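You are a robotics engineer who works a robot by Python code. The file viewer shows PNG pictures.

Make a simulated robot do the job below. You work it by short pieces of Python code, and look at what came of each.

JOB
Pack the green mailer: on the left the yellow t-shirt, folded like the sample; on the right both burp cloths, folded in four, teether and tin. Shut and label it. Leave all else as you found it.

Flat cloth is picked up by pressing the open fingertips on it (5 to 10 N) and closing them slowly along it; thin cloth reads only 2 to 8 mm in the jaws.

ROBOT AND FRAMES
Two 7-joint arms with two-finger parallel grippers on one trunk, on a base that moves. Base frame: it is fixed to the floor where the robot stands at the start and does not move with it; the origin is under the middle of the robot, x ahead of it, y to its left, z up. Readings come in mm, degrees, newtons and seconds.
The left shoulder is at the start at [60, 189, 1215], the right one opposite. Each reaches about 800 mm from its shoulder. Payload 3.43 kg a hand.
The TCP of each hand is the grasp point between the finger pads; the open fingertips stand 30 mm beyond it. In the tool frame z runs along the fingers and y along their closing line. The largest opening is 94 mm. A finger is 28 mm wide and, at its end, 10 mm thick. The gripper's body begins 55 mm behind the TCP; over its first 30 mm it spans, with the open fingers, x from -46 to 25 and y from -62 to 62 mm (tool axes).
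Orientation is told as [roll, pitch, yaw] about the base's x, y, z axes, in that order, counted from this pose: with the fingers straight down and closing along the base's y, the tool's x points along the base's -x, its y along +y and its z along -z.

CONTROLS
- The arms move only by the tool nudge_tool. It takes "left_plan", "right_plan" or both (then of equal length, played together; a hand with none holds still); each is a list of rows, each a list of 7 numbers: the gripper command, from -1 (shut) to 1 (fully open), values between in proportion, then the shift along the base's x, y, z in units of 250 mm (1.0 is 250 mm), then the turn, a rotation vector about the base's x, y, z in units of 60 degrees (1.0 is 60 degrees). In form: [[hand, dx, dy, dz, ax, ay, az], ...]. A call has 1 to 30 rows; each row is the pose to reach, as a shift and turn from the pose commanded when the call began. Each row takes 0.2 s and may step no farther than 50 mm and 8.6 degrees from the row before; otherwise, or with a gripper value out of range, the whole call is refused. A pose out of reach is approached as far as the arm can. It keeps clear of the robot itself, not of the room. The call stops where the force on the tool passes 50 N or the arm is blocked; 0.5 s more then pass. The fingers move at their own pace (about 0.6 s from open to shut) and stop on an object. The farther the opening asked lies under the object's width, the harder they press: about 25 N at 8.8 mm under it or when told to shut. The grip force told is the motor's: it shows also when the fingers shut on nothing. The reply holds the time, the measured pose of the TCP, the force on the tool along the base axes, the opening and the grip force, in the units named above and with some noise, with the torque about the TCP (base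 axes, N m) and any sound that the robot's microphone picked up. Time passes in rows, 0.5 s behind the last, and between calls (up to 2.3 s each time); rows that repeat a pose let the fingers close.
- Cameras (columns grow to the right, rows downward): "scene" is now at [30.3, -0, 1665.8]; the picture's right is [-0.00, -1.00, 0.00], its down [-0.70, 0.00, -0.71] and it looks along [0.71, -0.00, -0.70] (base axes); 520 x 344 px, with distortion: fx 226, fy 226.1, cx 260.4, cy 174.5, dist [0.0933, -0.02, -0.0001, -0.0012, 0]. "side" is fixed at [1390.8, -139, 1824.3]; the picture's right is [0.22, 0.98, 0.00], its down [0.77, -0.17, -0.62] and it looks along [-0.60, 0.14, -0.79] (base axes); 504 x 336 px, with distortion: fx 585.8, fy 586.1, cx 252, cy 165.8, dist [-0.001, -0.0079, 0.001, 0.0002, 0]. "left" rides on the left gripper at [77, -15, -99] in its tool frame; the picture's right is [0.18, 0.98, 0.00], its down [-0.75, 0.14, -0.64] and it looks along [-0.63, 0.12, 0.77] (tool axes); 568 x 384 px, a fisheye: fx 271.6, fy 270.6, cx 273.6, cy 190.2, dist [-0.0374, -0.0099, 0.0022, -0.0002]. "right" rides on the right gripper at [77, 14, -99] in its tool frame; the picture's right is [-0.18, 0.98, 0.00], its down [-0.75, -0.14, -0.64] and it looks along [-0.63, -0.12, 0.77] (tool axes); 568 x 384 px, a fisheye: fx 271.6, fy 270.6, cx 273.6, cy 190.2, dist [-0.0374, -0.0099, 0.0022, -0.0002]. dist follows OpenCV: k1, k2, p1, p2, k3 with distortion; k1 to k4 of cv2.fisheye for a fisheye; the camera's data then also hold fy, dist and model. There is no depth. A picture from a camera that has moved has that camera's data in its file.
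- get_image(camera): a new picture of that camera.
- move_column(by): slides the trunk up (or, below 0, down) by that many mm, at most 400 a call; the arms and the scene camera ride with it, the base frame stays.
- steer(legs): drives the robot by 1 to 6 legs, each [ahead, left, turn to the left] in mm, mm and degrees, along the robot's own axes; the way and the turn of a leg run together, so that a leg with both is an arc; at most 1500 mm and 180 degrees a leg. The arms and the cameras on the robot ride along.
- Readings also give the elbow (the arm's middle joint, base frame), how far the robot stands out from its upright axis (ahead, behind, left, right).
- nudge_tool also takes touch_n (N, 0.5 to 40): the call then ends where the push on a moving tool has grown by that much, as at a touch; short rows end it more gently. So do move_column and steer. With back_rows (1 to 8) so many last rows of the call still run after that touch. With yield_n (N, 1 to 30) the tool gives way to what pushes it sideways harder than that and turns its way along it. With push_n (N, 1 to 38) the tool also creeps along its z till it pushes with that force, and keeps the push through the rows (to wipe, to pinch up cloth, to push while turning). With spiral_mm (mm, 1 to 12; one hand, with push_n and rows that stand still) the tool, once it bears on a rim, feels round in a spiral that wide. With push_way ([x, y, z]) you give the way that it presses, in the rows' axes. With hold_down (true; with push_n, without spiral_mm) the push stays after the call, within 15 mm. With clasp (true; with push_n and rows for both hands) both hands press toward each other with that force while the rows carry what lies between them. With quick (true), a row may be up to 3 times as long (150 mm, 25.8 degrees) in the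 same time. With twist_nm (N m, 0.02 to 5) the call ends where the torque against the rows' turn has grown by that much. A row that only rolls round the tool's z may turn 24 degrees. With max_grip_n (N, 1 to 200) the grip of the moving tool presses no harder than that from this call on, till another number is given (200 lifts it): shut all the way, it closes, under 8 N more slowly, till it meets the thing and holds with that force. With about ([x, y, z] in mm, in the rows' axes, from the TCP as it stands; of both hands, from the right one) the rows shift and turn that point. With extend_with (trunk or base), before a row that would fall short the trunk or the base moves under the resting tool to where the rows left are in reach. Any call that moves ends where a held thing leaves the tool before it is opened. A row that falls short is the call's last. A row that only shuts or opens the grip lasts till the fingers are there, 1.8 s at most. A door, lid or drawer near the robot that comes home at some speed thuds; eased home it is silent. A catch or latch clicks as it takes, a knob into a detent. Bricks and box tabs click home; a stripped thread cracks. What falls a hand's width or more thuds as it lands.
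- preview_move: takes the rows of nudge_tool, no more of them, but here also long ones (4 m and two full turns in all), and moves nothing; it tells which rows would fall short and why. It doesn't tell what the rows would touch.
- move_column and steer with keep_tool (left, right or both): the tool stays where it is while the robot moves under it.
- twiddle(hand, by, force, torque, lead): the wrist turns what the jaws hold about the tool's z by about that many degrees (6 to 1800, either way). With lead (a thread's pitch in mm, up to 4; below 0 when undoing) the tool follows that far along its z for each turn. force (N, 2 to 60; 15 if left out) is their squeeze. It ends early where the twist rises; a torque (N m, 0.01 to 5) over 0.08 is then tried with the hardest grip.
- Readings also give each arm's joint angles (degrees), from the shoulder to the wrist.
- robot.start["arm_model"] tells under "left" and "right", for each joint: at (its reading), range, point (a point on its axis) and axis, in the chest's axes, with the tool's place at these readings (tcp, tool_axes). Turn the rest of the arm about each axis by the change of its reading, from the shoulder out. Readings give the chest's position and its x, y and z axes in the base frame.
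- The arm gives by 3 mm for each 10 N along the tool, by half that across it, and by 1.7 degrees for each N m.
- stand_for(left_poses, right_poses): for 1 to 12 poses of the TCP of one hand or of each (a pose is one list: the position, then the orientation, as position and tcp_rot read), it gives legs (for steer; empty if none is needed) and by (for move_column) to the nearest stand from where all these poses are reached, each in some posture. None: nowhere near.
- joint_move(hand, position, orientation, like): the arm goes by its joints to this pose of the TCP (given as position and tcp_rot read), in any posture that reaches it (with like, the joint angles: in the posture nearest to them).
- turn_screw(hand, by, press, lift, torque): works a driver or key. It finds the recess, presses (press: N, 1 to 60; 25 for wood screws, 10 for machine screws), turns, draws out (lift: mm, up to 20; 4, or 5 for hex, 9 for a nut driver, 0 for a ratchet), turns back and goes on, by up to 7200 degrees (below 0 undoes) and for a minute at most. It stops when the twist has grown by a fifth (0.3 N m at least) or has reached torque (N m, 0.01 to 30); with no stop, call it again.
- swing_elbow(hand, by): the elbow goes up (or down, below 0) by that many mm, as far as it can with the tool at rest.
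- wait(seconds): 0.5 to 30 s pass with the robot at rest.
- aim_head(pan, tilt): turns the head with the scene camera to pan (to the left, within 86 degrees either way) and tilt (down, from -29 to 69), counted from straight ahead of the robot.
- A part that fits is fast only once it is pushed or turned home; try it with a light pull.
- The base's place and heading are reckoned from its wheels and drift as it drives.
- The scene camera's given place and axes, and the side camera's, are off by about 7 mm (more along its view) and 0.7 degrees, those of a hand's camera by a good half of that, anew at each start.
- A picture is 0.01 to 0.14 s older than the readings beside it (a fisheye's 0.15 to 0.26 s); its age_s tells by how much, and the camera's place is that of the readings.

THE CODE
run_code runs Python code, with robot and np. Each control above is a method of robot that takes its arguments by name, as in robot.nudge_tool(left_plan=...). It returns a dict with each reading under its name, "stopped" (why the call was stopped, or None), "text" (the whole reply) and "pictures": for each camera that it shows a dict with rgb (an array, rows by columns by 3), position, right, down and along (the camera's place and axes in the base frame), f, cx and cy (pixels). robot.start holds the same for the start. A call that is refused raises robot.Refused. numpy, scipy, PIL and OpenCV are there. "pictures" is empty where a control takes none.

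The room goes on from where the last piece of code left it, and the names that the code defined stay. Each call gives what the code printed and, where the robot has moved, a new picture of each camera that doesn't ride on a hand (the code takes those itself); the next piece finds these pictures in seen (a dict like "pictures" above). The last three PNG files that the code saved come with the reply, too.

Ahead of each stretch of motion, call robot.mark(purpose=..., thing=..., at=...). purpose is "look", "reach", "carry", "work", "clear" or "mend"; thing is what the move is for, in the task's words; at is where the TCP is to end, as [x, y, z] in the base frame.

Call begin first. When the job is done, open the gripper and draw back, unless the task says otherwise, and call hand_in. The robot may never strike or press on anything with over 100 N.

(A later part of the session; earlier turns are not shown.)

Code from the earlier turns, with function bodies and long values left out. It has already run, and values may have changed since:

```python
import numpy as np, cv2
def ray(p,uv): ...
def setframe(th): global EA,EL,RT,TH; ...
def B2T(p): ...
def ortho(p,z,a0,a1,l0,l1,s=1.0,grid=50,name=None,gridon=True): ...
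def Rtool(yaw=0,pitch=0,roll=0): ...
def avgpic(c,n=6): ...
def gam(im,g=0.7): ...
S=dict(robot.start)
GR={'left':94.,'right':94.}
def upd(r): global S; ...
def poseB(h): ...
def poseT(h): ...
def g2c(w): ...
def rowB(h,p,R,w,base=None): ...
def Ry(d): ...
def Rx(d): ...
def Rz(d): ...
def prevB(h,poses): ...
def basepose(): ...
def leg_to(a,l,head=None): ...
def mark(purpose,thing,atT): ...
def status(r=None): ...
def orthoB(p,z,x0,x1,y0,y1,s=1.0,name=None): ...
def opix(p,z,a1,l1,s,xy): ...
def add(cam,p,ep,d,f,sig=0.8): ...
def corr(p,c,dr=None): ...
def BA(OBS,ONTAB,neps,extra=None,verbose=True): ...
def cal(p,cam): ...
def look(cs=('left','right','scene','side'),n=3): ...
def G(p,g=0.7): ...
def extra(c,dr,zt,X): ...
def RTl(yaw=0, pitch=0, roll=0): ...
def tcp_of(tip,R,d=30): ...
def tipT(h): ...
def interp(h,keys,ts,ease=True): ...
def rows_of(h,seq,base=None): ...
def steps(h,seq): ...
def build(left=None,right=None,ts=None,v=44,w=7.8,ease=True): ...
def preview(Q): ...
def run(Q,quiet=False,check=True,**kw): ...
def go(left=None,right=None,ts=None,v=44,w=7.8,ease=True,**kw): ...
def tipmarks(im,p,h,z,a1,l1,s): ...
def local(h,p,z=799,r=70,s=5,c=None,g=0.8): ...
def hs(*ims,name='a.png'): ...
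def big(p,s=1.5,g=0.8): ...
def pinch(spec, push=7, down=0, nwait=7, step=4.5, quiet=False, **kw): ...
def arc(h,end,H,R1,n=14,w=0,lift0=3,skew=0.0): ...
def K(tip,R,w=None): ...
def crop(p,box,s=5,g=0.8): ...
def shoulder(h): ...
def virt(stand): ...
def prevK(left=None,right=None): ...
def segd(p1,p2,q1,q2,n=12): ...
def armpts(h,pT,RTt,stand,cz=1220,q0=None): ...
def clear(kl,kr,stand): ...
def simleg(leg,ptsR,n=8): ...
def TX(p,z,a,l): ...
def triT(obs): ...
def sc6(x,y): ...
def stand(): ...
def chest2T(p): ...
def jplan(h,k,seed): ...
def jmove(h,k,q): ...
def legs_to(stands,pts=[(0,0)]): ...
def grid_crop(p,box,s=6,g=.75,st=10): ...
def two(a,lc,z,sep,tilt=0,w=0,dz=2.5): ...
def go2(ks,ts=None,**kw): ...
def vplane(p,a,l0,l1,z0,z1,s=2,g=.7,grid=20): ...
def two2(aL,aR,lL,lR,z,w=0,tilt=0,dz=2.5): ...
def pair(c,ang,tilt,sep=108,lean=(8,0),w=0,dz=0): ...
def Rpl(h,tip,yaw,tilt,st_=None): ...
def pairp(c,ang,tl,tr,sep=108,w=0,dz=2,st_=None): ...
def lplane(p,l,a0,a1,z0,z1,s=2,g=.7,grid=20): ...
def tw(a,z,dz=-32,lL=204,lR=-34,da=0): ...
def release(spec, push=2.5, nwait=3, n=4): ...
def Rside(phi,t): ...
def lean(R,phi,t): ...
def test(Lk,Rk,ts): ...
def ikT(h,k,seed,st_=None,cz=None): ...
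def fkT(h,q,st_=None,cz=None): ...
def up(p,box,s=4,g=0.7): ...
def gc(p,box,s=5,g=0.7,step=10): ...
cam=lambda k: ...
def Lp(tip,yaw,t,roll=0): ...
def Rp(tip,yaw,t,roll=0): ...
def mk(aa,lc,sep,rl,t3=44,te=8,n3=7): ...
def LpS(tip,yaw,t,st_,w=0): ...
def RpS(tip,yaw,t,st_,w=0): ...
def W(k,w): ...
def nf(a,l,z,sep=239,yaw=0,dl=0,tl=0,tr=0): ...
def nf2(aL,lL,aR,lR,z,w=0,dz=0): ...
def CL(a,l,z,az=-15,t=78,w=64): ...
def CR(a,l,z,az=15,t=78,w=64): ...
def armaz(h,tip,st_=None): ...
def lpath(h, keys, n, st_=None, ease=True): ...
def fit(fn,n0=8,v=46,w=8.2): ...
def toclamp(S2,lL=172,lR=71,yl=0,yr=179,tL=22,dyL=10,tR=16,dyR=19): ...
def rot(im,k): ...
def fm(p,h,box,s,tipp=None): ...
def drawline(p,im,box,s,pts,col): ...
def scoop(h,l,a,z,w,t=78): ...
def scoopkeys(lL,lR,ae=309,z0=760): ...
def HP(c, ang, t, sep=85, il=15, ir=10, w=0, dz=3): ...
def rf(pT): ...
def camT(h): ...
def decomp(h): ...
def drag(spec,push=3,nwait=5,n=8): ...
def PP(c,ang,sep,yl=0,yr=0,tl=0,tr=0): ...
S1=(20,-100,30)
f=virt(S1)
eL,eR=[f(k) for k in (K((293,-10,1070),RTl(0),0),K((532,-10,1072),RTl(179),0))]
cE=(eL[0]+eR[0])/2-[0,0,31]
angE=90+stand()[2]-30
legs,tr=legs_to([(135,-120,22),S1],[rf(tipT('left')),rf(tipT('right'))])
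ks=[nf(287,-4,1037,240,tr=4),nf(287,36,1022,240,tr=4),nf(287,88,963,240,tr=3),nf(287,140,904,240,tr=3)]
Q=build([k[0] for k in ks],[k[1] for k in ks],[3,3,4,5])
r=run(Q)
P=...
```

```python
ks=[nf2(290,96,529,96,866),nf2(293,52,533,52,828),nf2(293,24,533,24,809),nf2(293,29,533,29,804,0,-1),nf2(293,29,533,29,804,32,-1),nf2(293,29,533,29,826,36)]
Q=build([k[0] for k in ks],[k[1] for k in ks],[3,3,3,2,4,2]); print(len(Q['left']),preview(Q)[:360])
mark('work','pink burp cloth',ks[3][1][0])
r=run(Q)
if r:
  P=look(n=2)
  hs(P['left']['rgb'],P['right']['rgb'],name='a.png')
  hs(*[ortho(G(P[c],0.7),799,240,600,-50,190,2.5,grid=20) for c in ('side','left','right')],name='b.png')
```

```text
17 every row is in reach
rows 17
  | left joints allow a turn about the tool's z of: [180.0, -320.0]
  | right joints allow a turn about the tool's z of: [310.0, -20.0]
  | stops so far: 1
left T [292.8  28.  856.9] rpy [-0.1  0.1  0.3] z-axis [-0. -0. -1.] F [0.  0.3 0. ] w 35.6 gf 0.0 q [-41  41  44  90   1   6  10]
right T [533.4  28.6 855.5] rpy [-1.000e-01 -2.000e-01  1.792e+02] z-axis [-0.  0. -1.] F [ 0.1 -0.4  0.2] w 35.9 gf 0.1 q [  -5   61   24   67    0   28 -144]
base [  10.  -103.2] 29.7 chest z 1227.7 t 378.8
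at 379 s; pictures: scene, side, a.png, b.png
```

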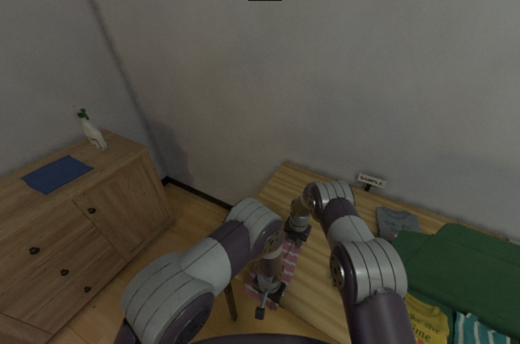

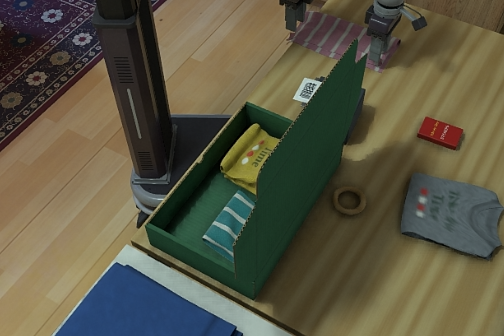

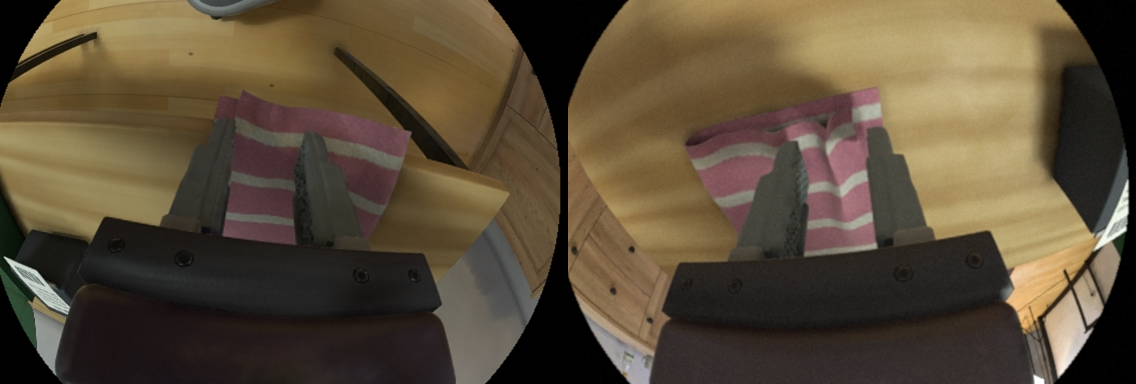

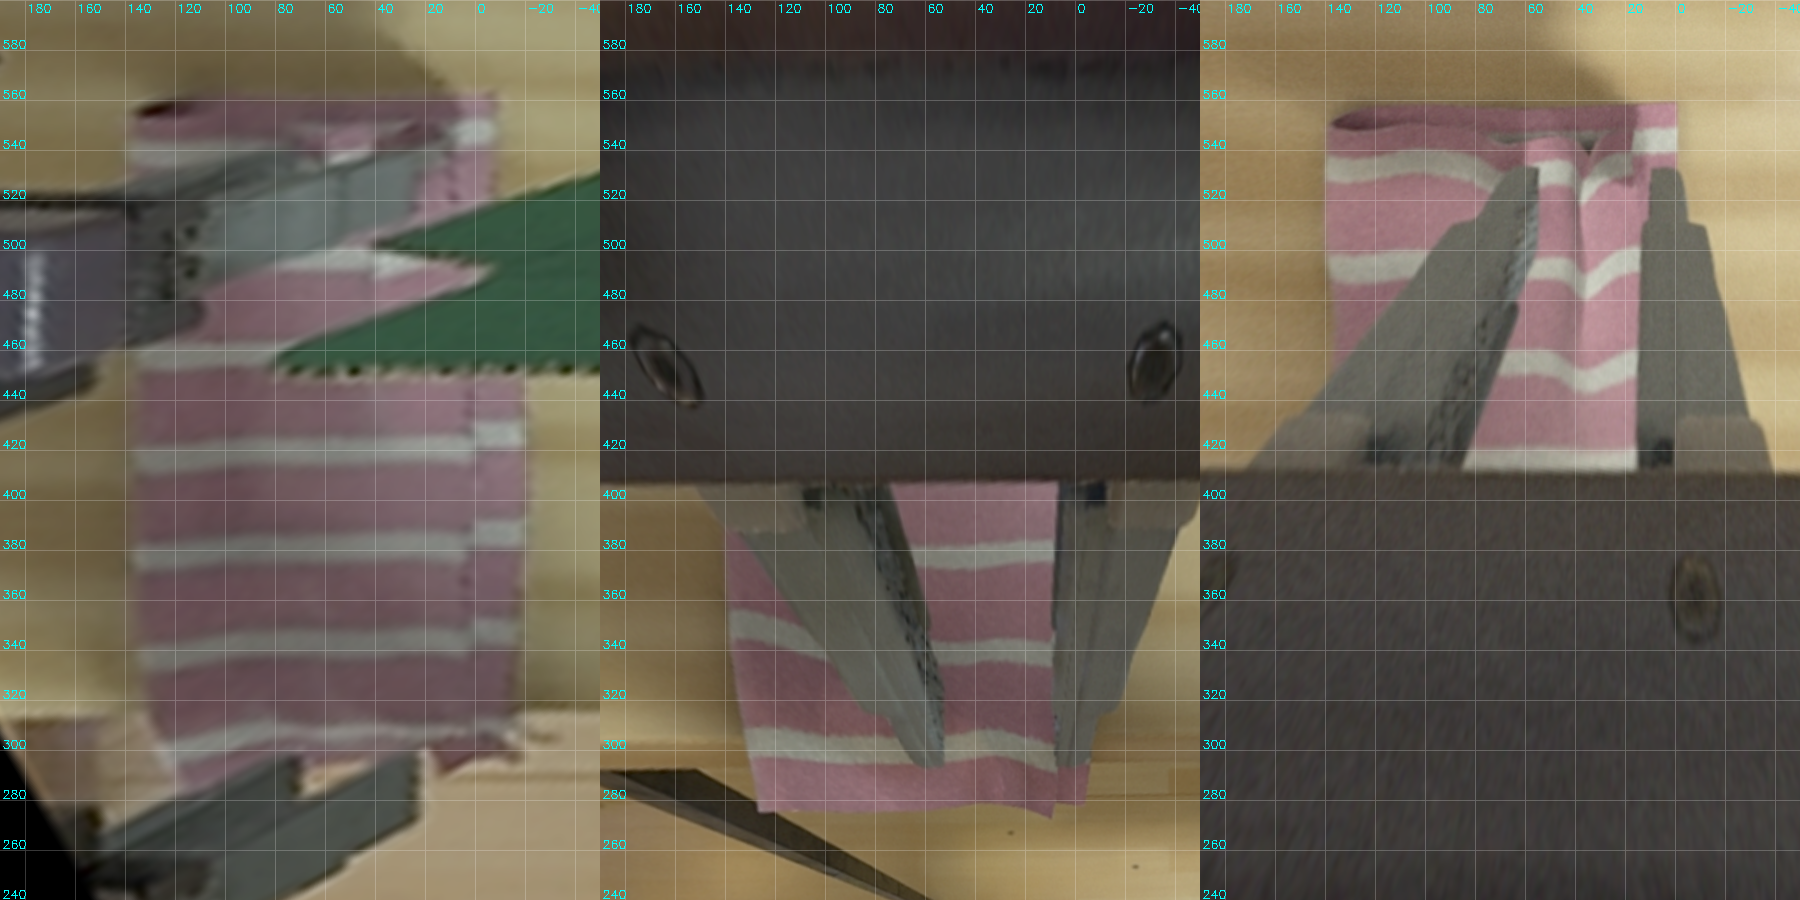

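```python
S2=(-145,-72,22)
for tL,dyL,tR in [(24,12,16),(28,12,16),(20,15,18),(30,5,20),(16,20,22),(24,20,12)]:
    Q=toclamp(S2,lL=122,lR=14,tL=tL,dyL=dyL,tR=tR); t=preview(Q); print(tL,dyL,len(Q['left']),t[:150])
    if 'fall short' not in t: break
mark('reach','pink burp cloth',(246,130,800))
r=run(Q)
if r and S['left_joint angles'][5]<-20 and S['right_joint angles'][5]<-20:
    legs,tr=legs_to([S2]); print(np.round(legs,1))
    r=upd(robot.steer(legs=legs)); status(r)
    ks=[(CL(260,124,835,t=72),CR(260,13,835,t=72)),(CL(266,122,793,t=78),CR(266,14,795,t=78))]
    r=go2(ks,[3,3])
    P=look(n=3)
    hs(rot(gc(P['left'],(160,20,380,240),4,0.7,20),1),rot(gc(P['right'],(160,20,380,240),4,0.7,20),-1),name='a.png')
    hs(*[ortho(G(P[c],0.7),798,260,360,-100,320,2,grid=20) for c in ('scene','side')],name='b.png')
```

```text
24 12 26 every row is in reach
rows 26
  | left joints allow a turn about the tool's z of: [80.0, -270.0]
  | right joints allow a turn about the tool's z of: [250.0, -100.0]
  | stops so far: 1
left T [371.3 148.2 886.6] rpy [ 65.9   0.1 -97.7] z-axis [ 0.9  -0.12 -0.41] F [ 0.5 -2.4  1. ] w 64.6 gf 0.1 q [ -9  46  67  78 -26 -76 -96]
right T [386.1  27.9 887.6] rpy [-6.570e+01  1.000e-01  1.129e+02] z-axis [ 0.84  0.35 -0.41] F [-1.   1.9 -2. ] w 64.0 gf 0.0 q [-44  51  60  89  46 -79 -74]
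base [  10.  -103.2] 29.7 chest z 1226.4 t 385.3
[[-126.    95.8   -7.7]]
  | stops so far: 1
left T [244.3 129.5 887. ] rpy [ 6.590e+01  1.000e-01 -1.052e+02] z-axis [ 0.88 -0.24 -0.41] F [ 0.3 -2.8  1.1] w 64.6 gf 0.0 q [ -9  46  67  78 -26 -76 -96]
right T [243.5   8.3 888.1] rpy [-6.580e+01  1.000e-01  1.054e+02] z-axis [ 0.88  0.24 -0.41] F [-0.8  2.1 -2.5] w 64.0 gf 0.1 q [-44  51  60  89  46 -79 -74]
base [-144.5  -72.3] 22.2 chest z 1226.4 t 387.2
rows 6
  | left joints allow a turn about the tool's z of: [80.0, -270.0]
  | right joints allow a turn about the tool's z of: [0.0, -100.0]
  | stops so far: 1
left T [237.9 129.5 798.9] rpy [ 7.810e+01 -1.000e-01 -1.051e+02] z-axis [ 0.94 -0.26 -0.21] F [ 0.  -3.5  1.1] w 64.6 gf 0.0 q [ -7  77  64  50 -29 -88 -96]
right T [237.9   5.9 801.3] rpy [-77.8  -0.2 105. ] z-axis [ 0.94  0.25 -0.21] F [-1.1  2.6 -2.3] w 64.0 gf 0.0 q [-49  83  49  70  54 -90 -72]
base [-144.5  -72.3] 22.2 chest z 1222.4 t 389.2
at 389 s; pictures: scene, side, a.png, b.png
```

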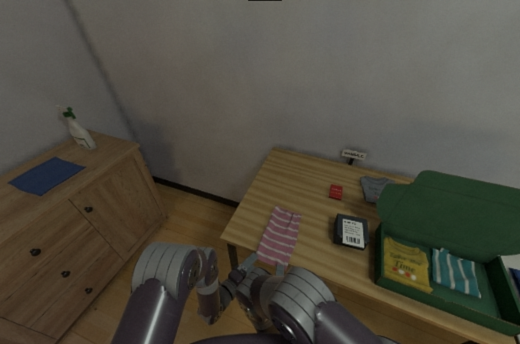

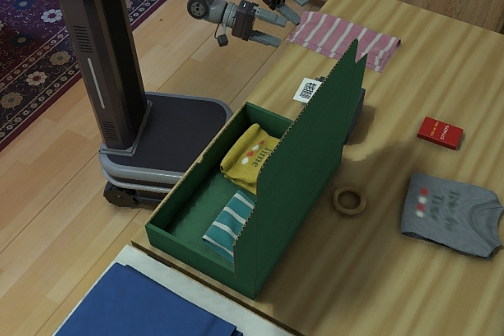

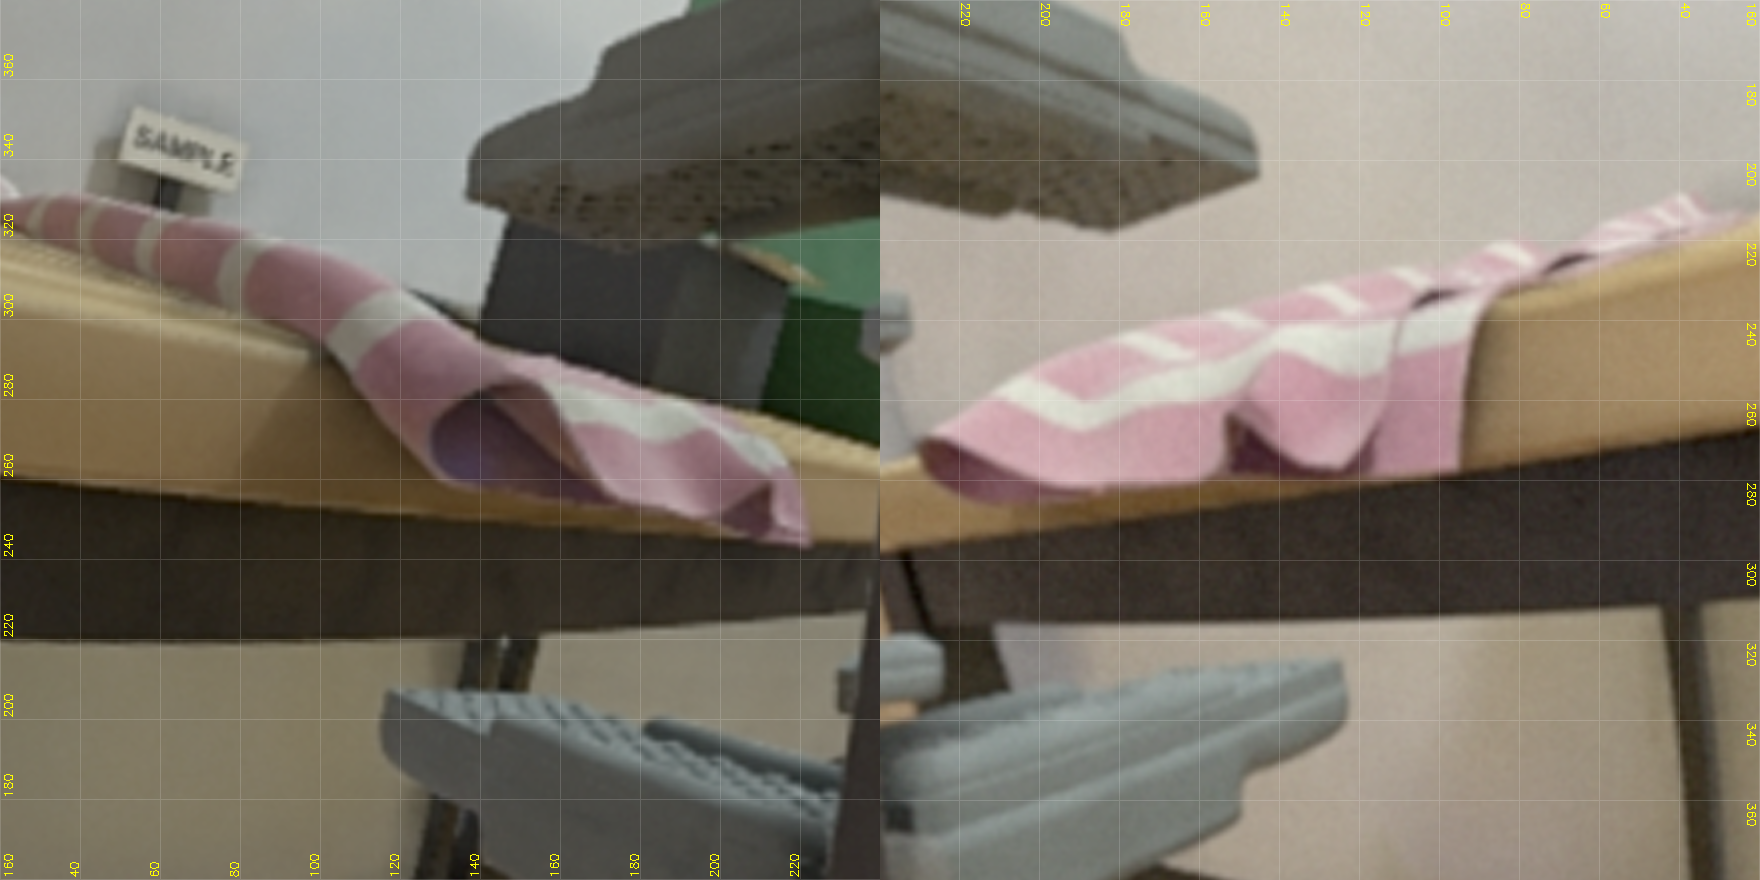

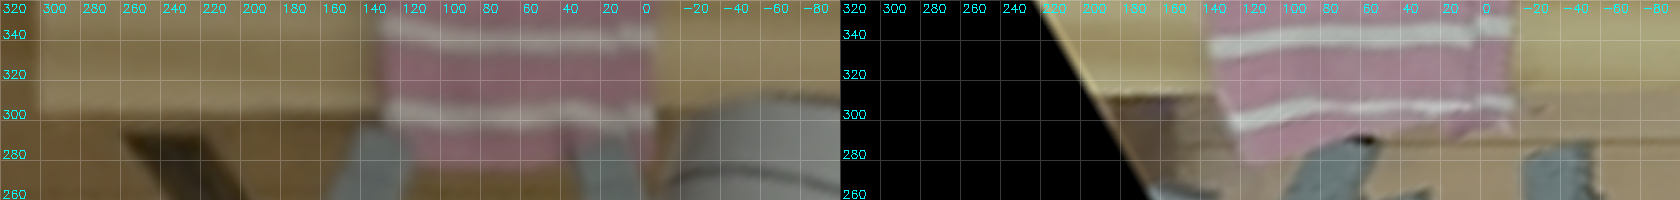

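```python
print(stand()); print(poseT('left')[0],tipT('left'),tipT('right'),GR)
```

```text
(np.float64(-144.47699902069346), np.float64(-72.25466596680481), np.float64(22.200000000000003))
[237.92934702 129.54086546 798.9       ] [266.26824373 121.88326136 792.71388386] [266.25547897  13.49451218 794.96029473] {'left': np.float64(64.0), 'right': np.float64(64.0)}
at 389 s; pictures: none, as the robot has not moved
```

```python
P=look()
from PIL import Image
def u8(p): return Image.fromarray(np.clip(p['rgb'],0,255).astype(np.uint8))
u8(P['left']).resize((1136,768),Image.LANCZOS).save('l.png')
u8(P['right']).resize((1136,768),Image.LANCZOS).save('r.png')
u8(P['scene']).resize((1300,860),Image.LANCZOS).save('s.png')
```

```text
at 389 s; pictures: l.png, r.png, s.png
```

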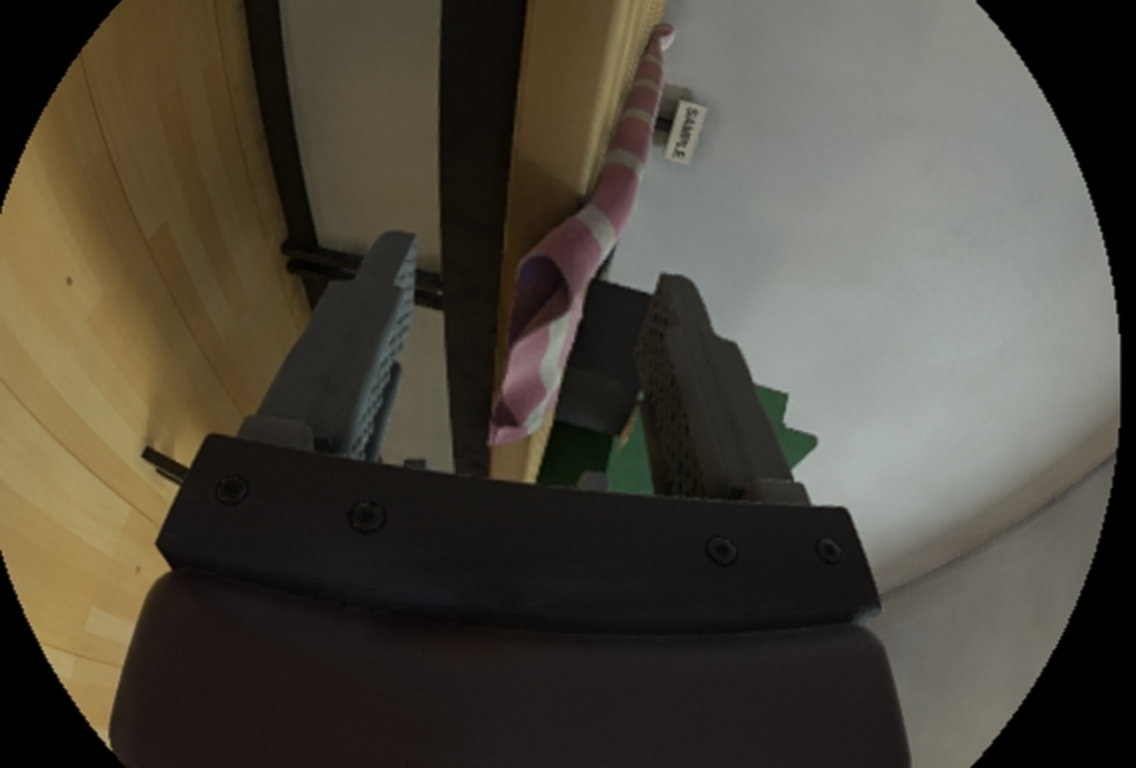

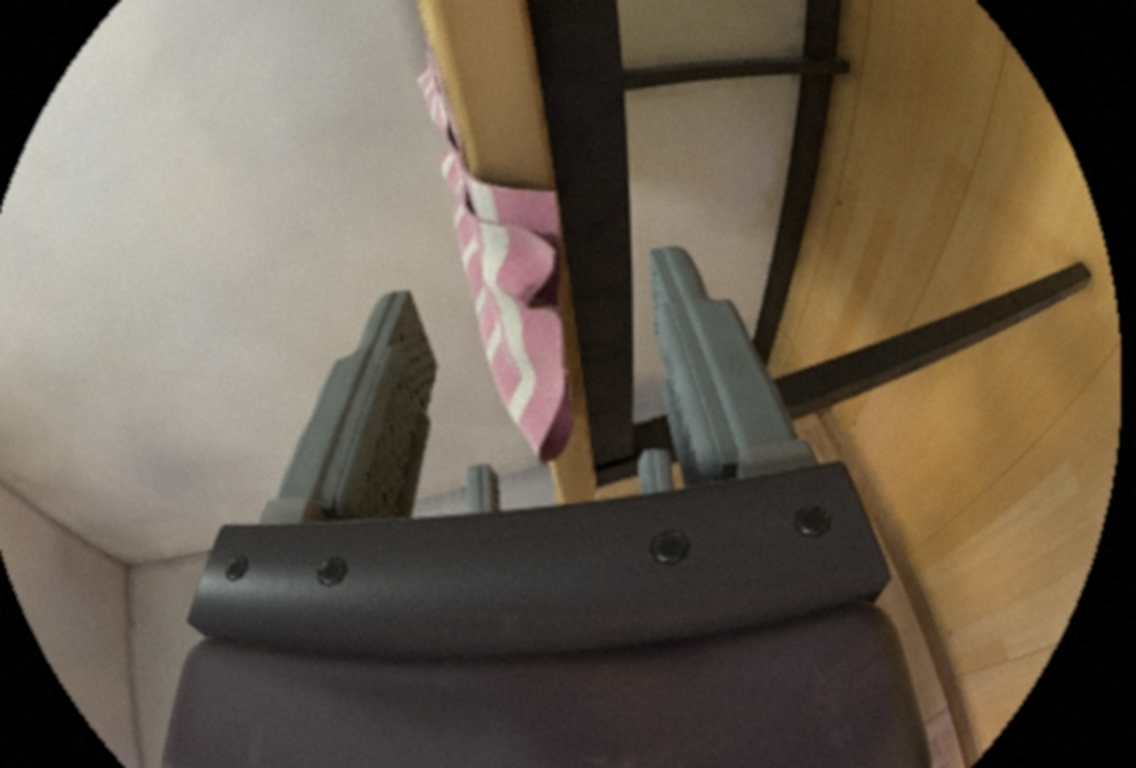

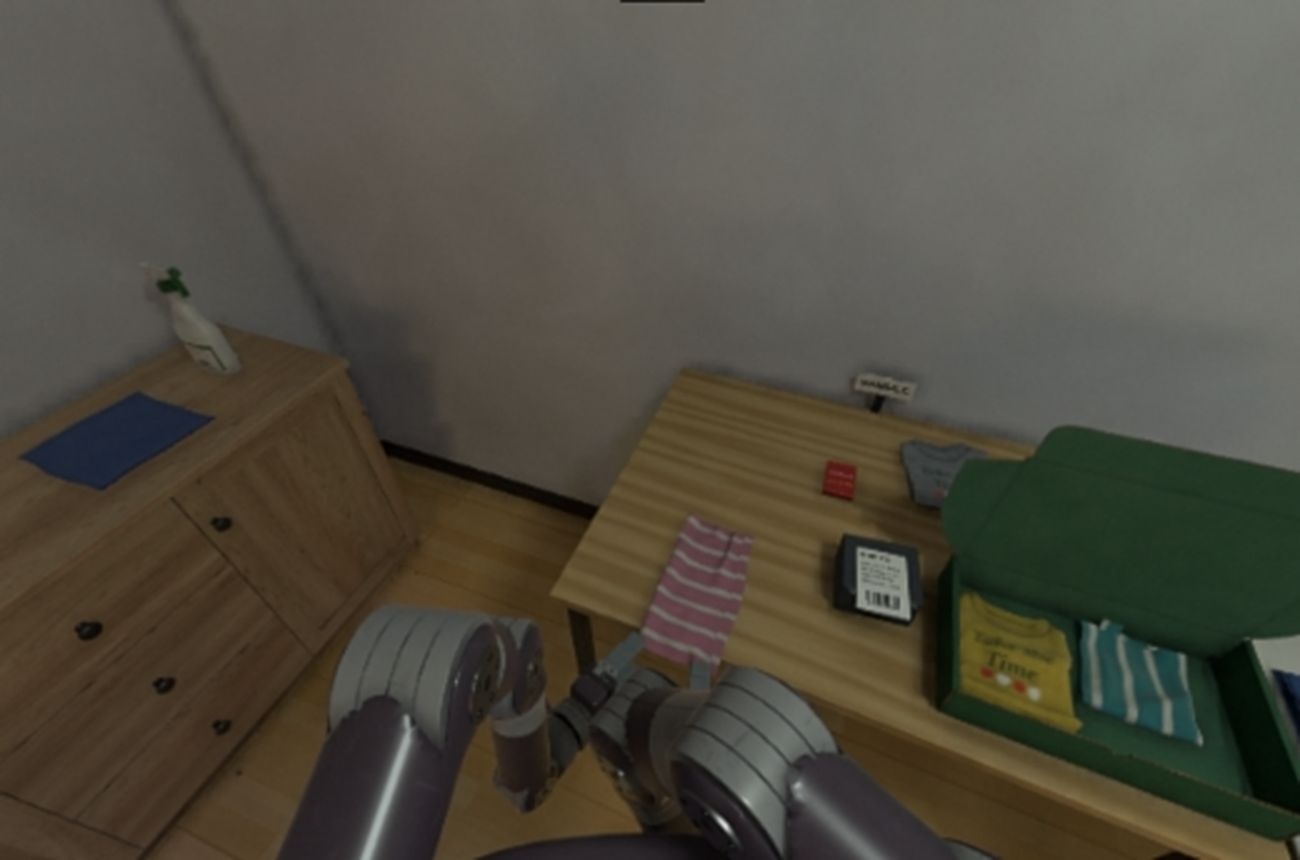

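```python
ks=[(296,762,62),(296,770,52),(293,781,38),(291,789,27),(296,795,17),(298,799,0),(298,799,0)]
KS=[(scoop('left',113,a,z,w),scoop('right',22,a+3,z+4,w)) for a,z,w in ks]
print([ (k[0][0].round(),k[1][0].round()) for k in KS])
mark('reach','pink burp cloth',KS[-1][0][0])
Q=build(left=[k[0] for k in KS[:2]],right=[k[1] for k in KS[:2]],ts=[4,2])
print(preview(Q))
r=run(Q,touch_n=8)
P=look(('left','right'))
hs(u8(P['left']).resize((852,576),Image.LANCZOS),u8(P['right']).resize((852,576),Image.LANCZOS),name='h.png')
```

```text
[(array([274., 119., 799.]), array([277.,  16., 803.])), (array([273., 119., 802.]), array([276.,  16., 806.])), (array([268., 120., 806.]), array([271.,  15., 810.])), (array([265., 120., 808.]), array([268.,  15., 812.])), (array([269., 120., 810.]), array([272.,  15., 814.])), (array([270., 121., 805.]), array([273.,  14., 809.])), (array([270., 121., 805.]), array([273.,  14., 809.]))]
every row is in reach
rows 6
  | left joints allow a turn about the tool's z of: [80.0, -260.0]
  | right joints allow a turn about the tool's z of: [220.0, -100.0]
  | stops so far: 1
left T [273.2 118.4 801.9] rpy [  77.8    0.  -105.1] z-axis [ 0.94 -0.25 -0.21] F [-0.  -3.3  0.9] w 52.4 gf 0.0 q [-12  77  61  49 -25 -84 -93]
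right T [276.5  16.  805.9] rpy [-77.9   0.2 104.8] z-axis [ 0.95  0.25 -0.21] F [-0.8  2.8 -2.6] w 51.7 gf 0.0 q [-40  82  46  69  46 -90 -77]
base [-144.5  -72.3] 22.2 chest z 1222.5 t 391.7
Traceback (most recent call last):
  File "code153", line 9, in <module>
    hs(u8(P['left']).resize((852,576),Image.LANCZOS),u8(P['right']).resize((852,576),Image.LANCZOS),name='h.png')
    ~~^^^^^^^^^^^^^^^^^^^^^^^^^^^^^^^^^^^^^^^^^^^^^^^^^^^^^^^^^^^^^^^^^^^^^^^^^^^^^^^^^^^^^^^^^^^^^^^^^^^^^^^^^^^
  File "code14", line 71, in hs
    H=max(i.shape[0] for i in ims); Image.fromarray(np.hstack([np.pad(i,((0,H-i.shape[0]),(0,0),(0,0))) for i in ims])).save(name)
  File "code14", line 71, in <genexpr>
    H=max(i.shape[0] for i in ims); Image.fromarray(np.hstack([np.pad(i,((0,H-i.shape[0]),(0,0),(0,0))) for i in ims])).save(name)
          ^^^^^^^
AttributeError: 'Image' object has no attribute 'shape'. Did you mean: 'save'?
at 392 s; pictures: scene, side
```

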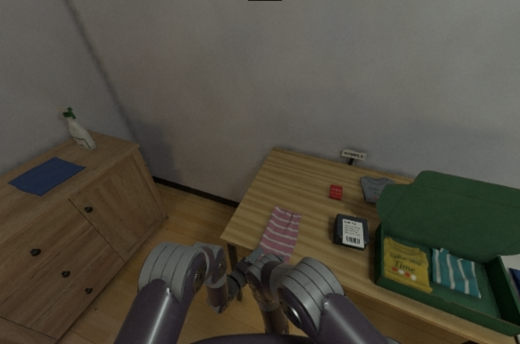

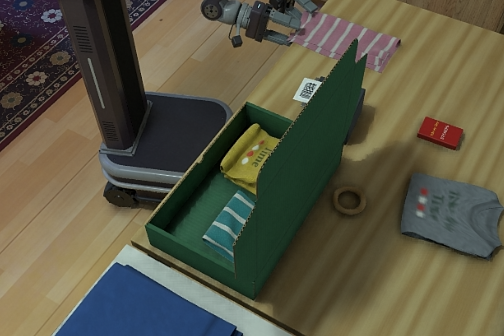

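```python
def big(p,s=1.5,box=None):
    im=u8(p)
    if box: im=im.crop(box)
    return np.array(im.resize((int(im.width*s),int(im.height*s)),Image.LANCZOS))
hs(big(P['left'],2.5,(120,40,440,290)),big(P['right'],2.5,(120,40,440,290)),name='h.png')
```

```text
at 392 s; pictures: h.png
```

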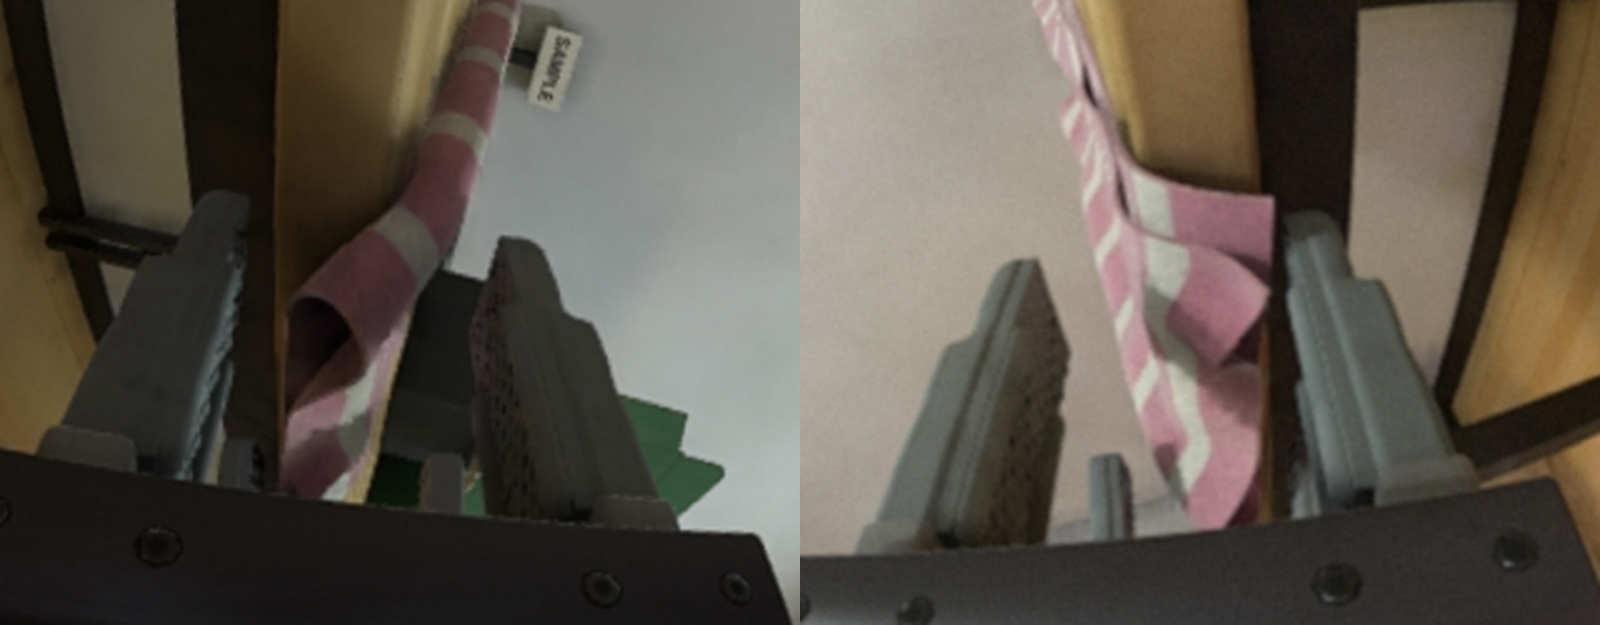

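```python
def rayT(p,uv):
    d=ray(p,np.array([uv],float))[0]; return B2T(p['position']),RT.T@d
def onl(p,uv,l):
    o,d=rayT(p,uv); return o+d*(l-o[1])/d[1]
def ona(p,uv,a):
    o,d=rayT(p,uv); return o+d*(a-o[0])/d[0]
def onzT(p,uv,z):
    o,d=rayT(p,uv); return o+d*(z-o[2])/d[2]
p=P['right']
for nm,uv,l in [('bottom',(309.2,118.4),-4),('top',(308,156.5),9),('lowfinger',(321,125),8)]:
    print(nm,onl(p,uv,l).round(1),onl(p,uv,l+5).round(1))
hs(lplane(p,0,250,340,750,830,s=8,grid=10),lplane(p,10,250,340,750,830,s=8,grid=10),name='h.png')
```

```text
bottom [294.9  -4.  778.4] [300.7   1.  776.5]
top [283.9   9.  783.2] [288.2  14.  781.7]
lowfinger [301.7   8.  769.9] [307.1  13.  767.7]
at 392 s; pictures: h.png
```

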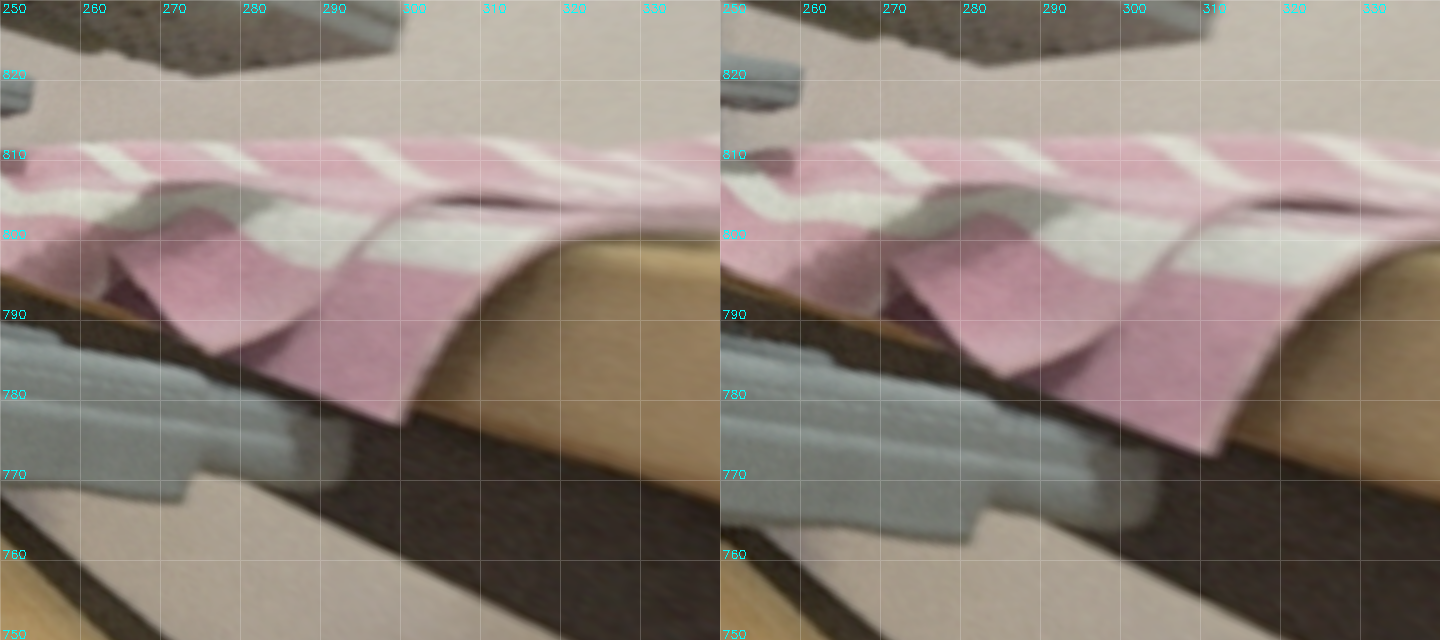

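```python
ksL=[(295,781,38),(293,789,27),(296,795,17),(298,799,0),(298,799,0)]
ksR=[(298.5,784,39),(296.5,793,27),(299,799,17),(301,803,0),(301,803,0)]
KL=[scoop('left',113,*k) for k in ksL]; KR=[scoop('right',22,*k) for k in ksR]
Q=build(left=KL,right=KR,ts=[2,2,2,3,2])
r=run(Q,touch_n=9)
P=look(('left','right'))
hs(big(P['left'],2.5,(120,40,440,290)),big(P['right'],2.5,(120,40,440,290)),name='h.png')
```

```text
rows 11
  | left joints allow a turn about the tool's z of: [80.0, -270.0]
  | right joints allow a turn about the tool's z of: [210.0, -100.0]
  | stops so far: 1
left T [269.9 120.7 806. ] rpy [ 7.850e+01  1.000e-01 -1.048e+02] z-axis [ 0.95 -0.25 -0.2 ] F [ 0.4 -4.   4.5] w 2.9 gf 24.7 q [-11  76  62  49 -25 -85 -93]
right T [273.1  14.1 808.8] rpy [-7.820e+01 -1.000e-01  1.052e+02] z-axis [ 0.94  0.26 -0.2 ] F [-1.   2.9 -2.5] w 6.2 gf 2.8 q [-40  82  47  69  46 -91 -76]
base [-144.5  -72.3] 22.2 chest z 1222.5 t 394.0
at 394 s; pictures: scene, side, h.png
```

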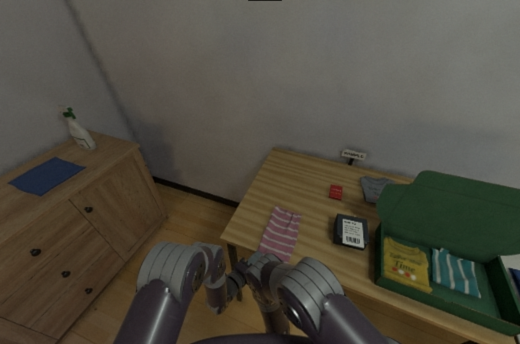

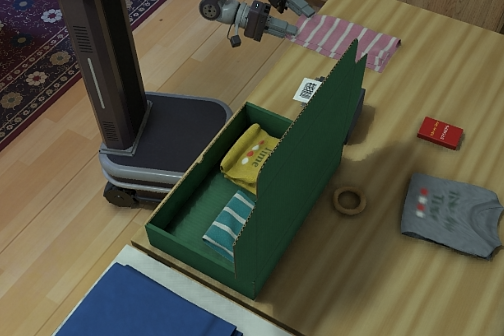

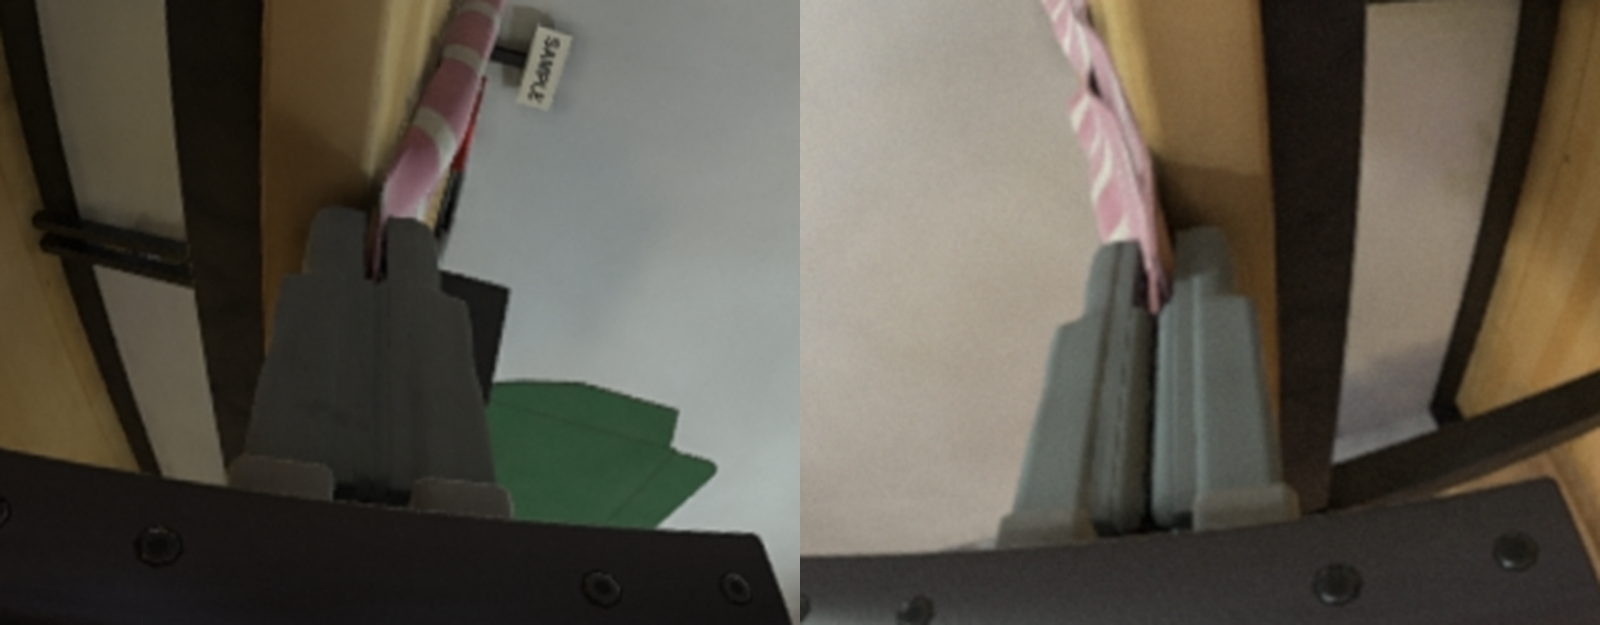

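```python
r=robot.get_image(camera='right'); print(r['text'][:1500]); print([k for k in r.keys()])
P=look(('right',))
hs(big(P['right'],6,(220,90,320,190)),name='h.png')
```

```text
taken
['stopped', 'text', 'taken', 'pictures']
at 394 s; pictures: h.png
```

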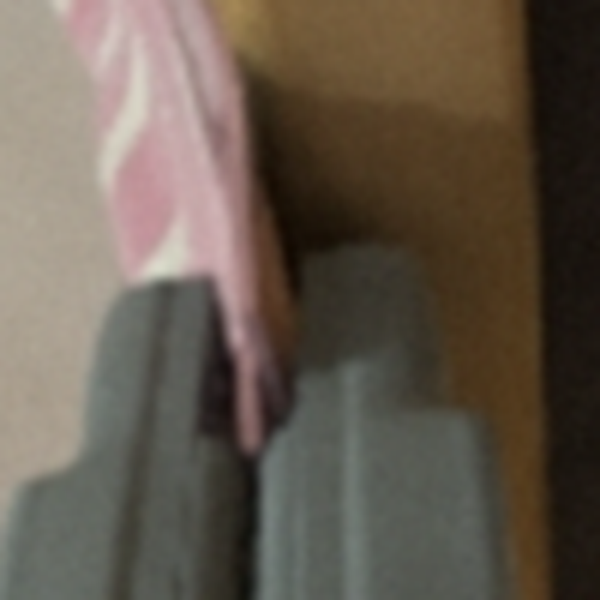

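```python
print(tipT('left'),tipT('right'))
k1=HP((306,68,850),0,72,sep=91,ir=15); k2=HP((320,68,970),4,58,sep=91); k3=HP((325,68,1085),18,48,sep=91); k4=HP((319,68,1160),34,46,sep=91)
for k in (k1,k2,k3,k4): print(clear(k[0],k[1],stand()))
Q=build(left=[k[0] for k in (k1,k2,k3,k4)],right=[k[1] for k in (k1,k2,k3,k4)],ts=[3,4,4,4])
print(preview(Q))
```

```text
[298.28078811 113.24153638 800.01897108] [301.39357909  21.81855255 802.66512779]
(0, 0, 153, (np.int64(4), np.int64(4)))
(0, 0, 143, (np.int64(4), np.int64(4)))
(0, 0, 143, (np.int64(4), np.int64(4)))
(0, 0, 143, (np.int64(4), np.int64(4)))
every row is in reach
at 394 s; pictures: scene, side
```

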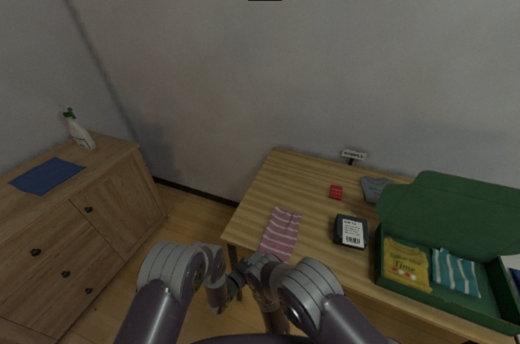

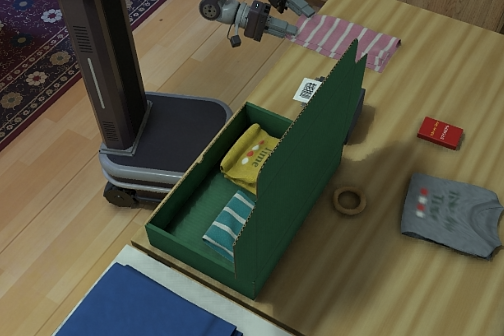

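```python
mark('carry','pink burp cloth',k4[0][0])
r=go2([k1],ts=[4])
P=look(('left','right'))
hs(big(P['left'],2.5,(120,0,440,250)),big(P['right'],2.5,(120,0,440,250)),name='h.png')
```

```text
rows 4
  | left joints allow a turn about the tool's z of: [80.0, -260.0]
  | right joints allow a turn about the tool's z of: [250.0, -100.0]
  | stops so far: 1
left T [277.9 121.3 857.5] rpy [  72.2   -4.3 -104.4] z-axis [ 0.92 -0.26 -0.3 ] F [ 0.1 -3.   0.8] w 2.9 gf 25.1 q [-12  57  66  64 -26 -78 -88]
right T [277.8  14.7 862.2] rpy [-72.5  -4.4 104.4] z-axis [ 0.92  0.26 -0.3 ] F [-0.8  2.4 -2.6] w 6.2 gf 2.1 q [-38  65  51  84  42 -87 -72]
base [-144.5  -72.3] 22.2 chest z 1222.4 t 395.3
at 395 s; pictures: scene, side, h.png
```

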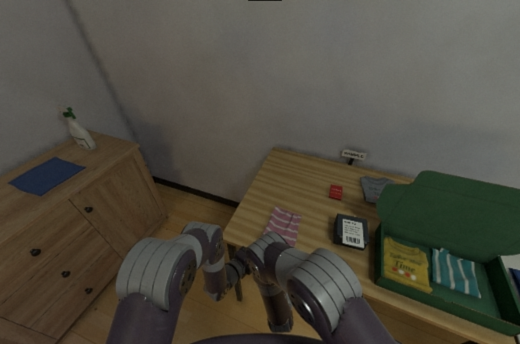

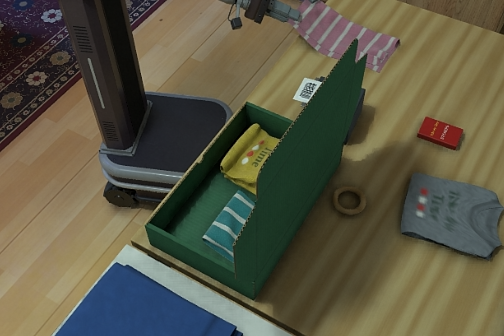

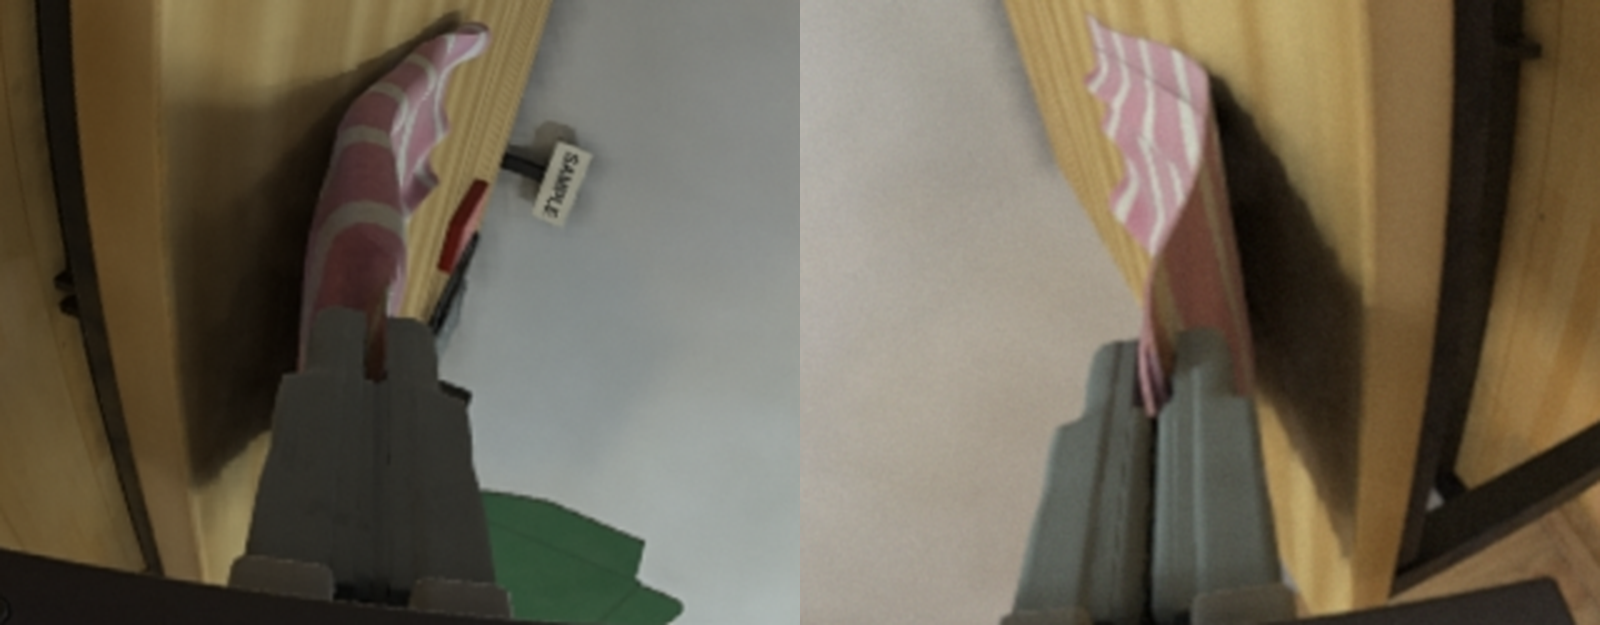

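```python
r=go2([k2,k3,k4],ts=[4,4,4])
P=look()
hs(big(P['left'],1.5),big(P['right'],1.5),name='h.png')
u8(P['side']).resize((1260,840),Image.LANCZOS).save('s.png')
```

```text
rows 12
  | left joints allow a turn about the tool's z of: [50.0, -320.0]
  | right joints allow a turn about the tool's z of: [210.0, -160.0]
  | stops so far: 1
left T [ 272.   101.  1180.5] rpy [ 46.9 -10.4 -66.7] z-axis [ 0.72  0.18 -0.67] F [ 0.2 -1.8  0. ] w 2.9 gf 24.8 q [ -35    3   20  121   64  -21 -121]
right T [ 330.8   13.5 1182.8] rpy [-46.5  -7.1 130.9] z-axis [ 0.49  0.54 -0.68] F [-1.3  1.8 -2. ] w 5.5 gf 24.9 q [ -5   6  11 129 -53 -18 -43]
base [-144.5  -72.3] 22.2 chest z 1229.6 t 398.8
at 400 s; pictures: scene, side, h.png, s.png
```

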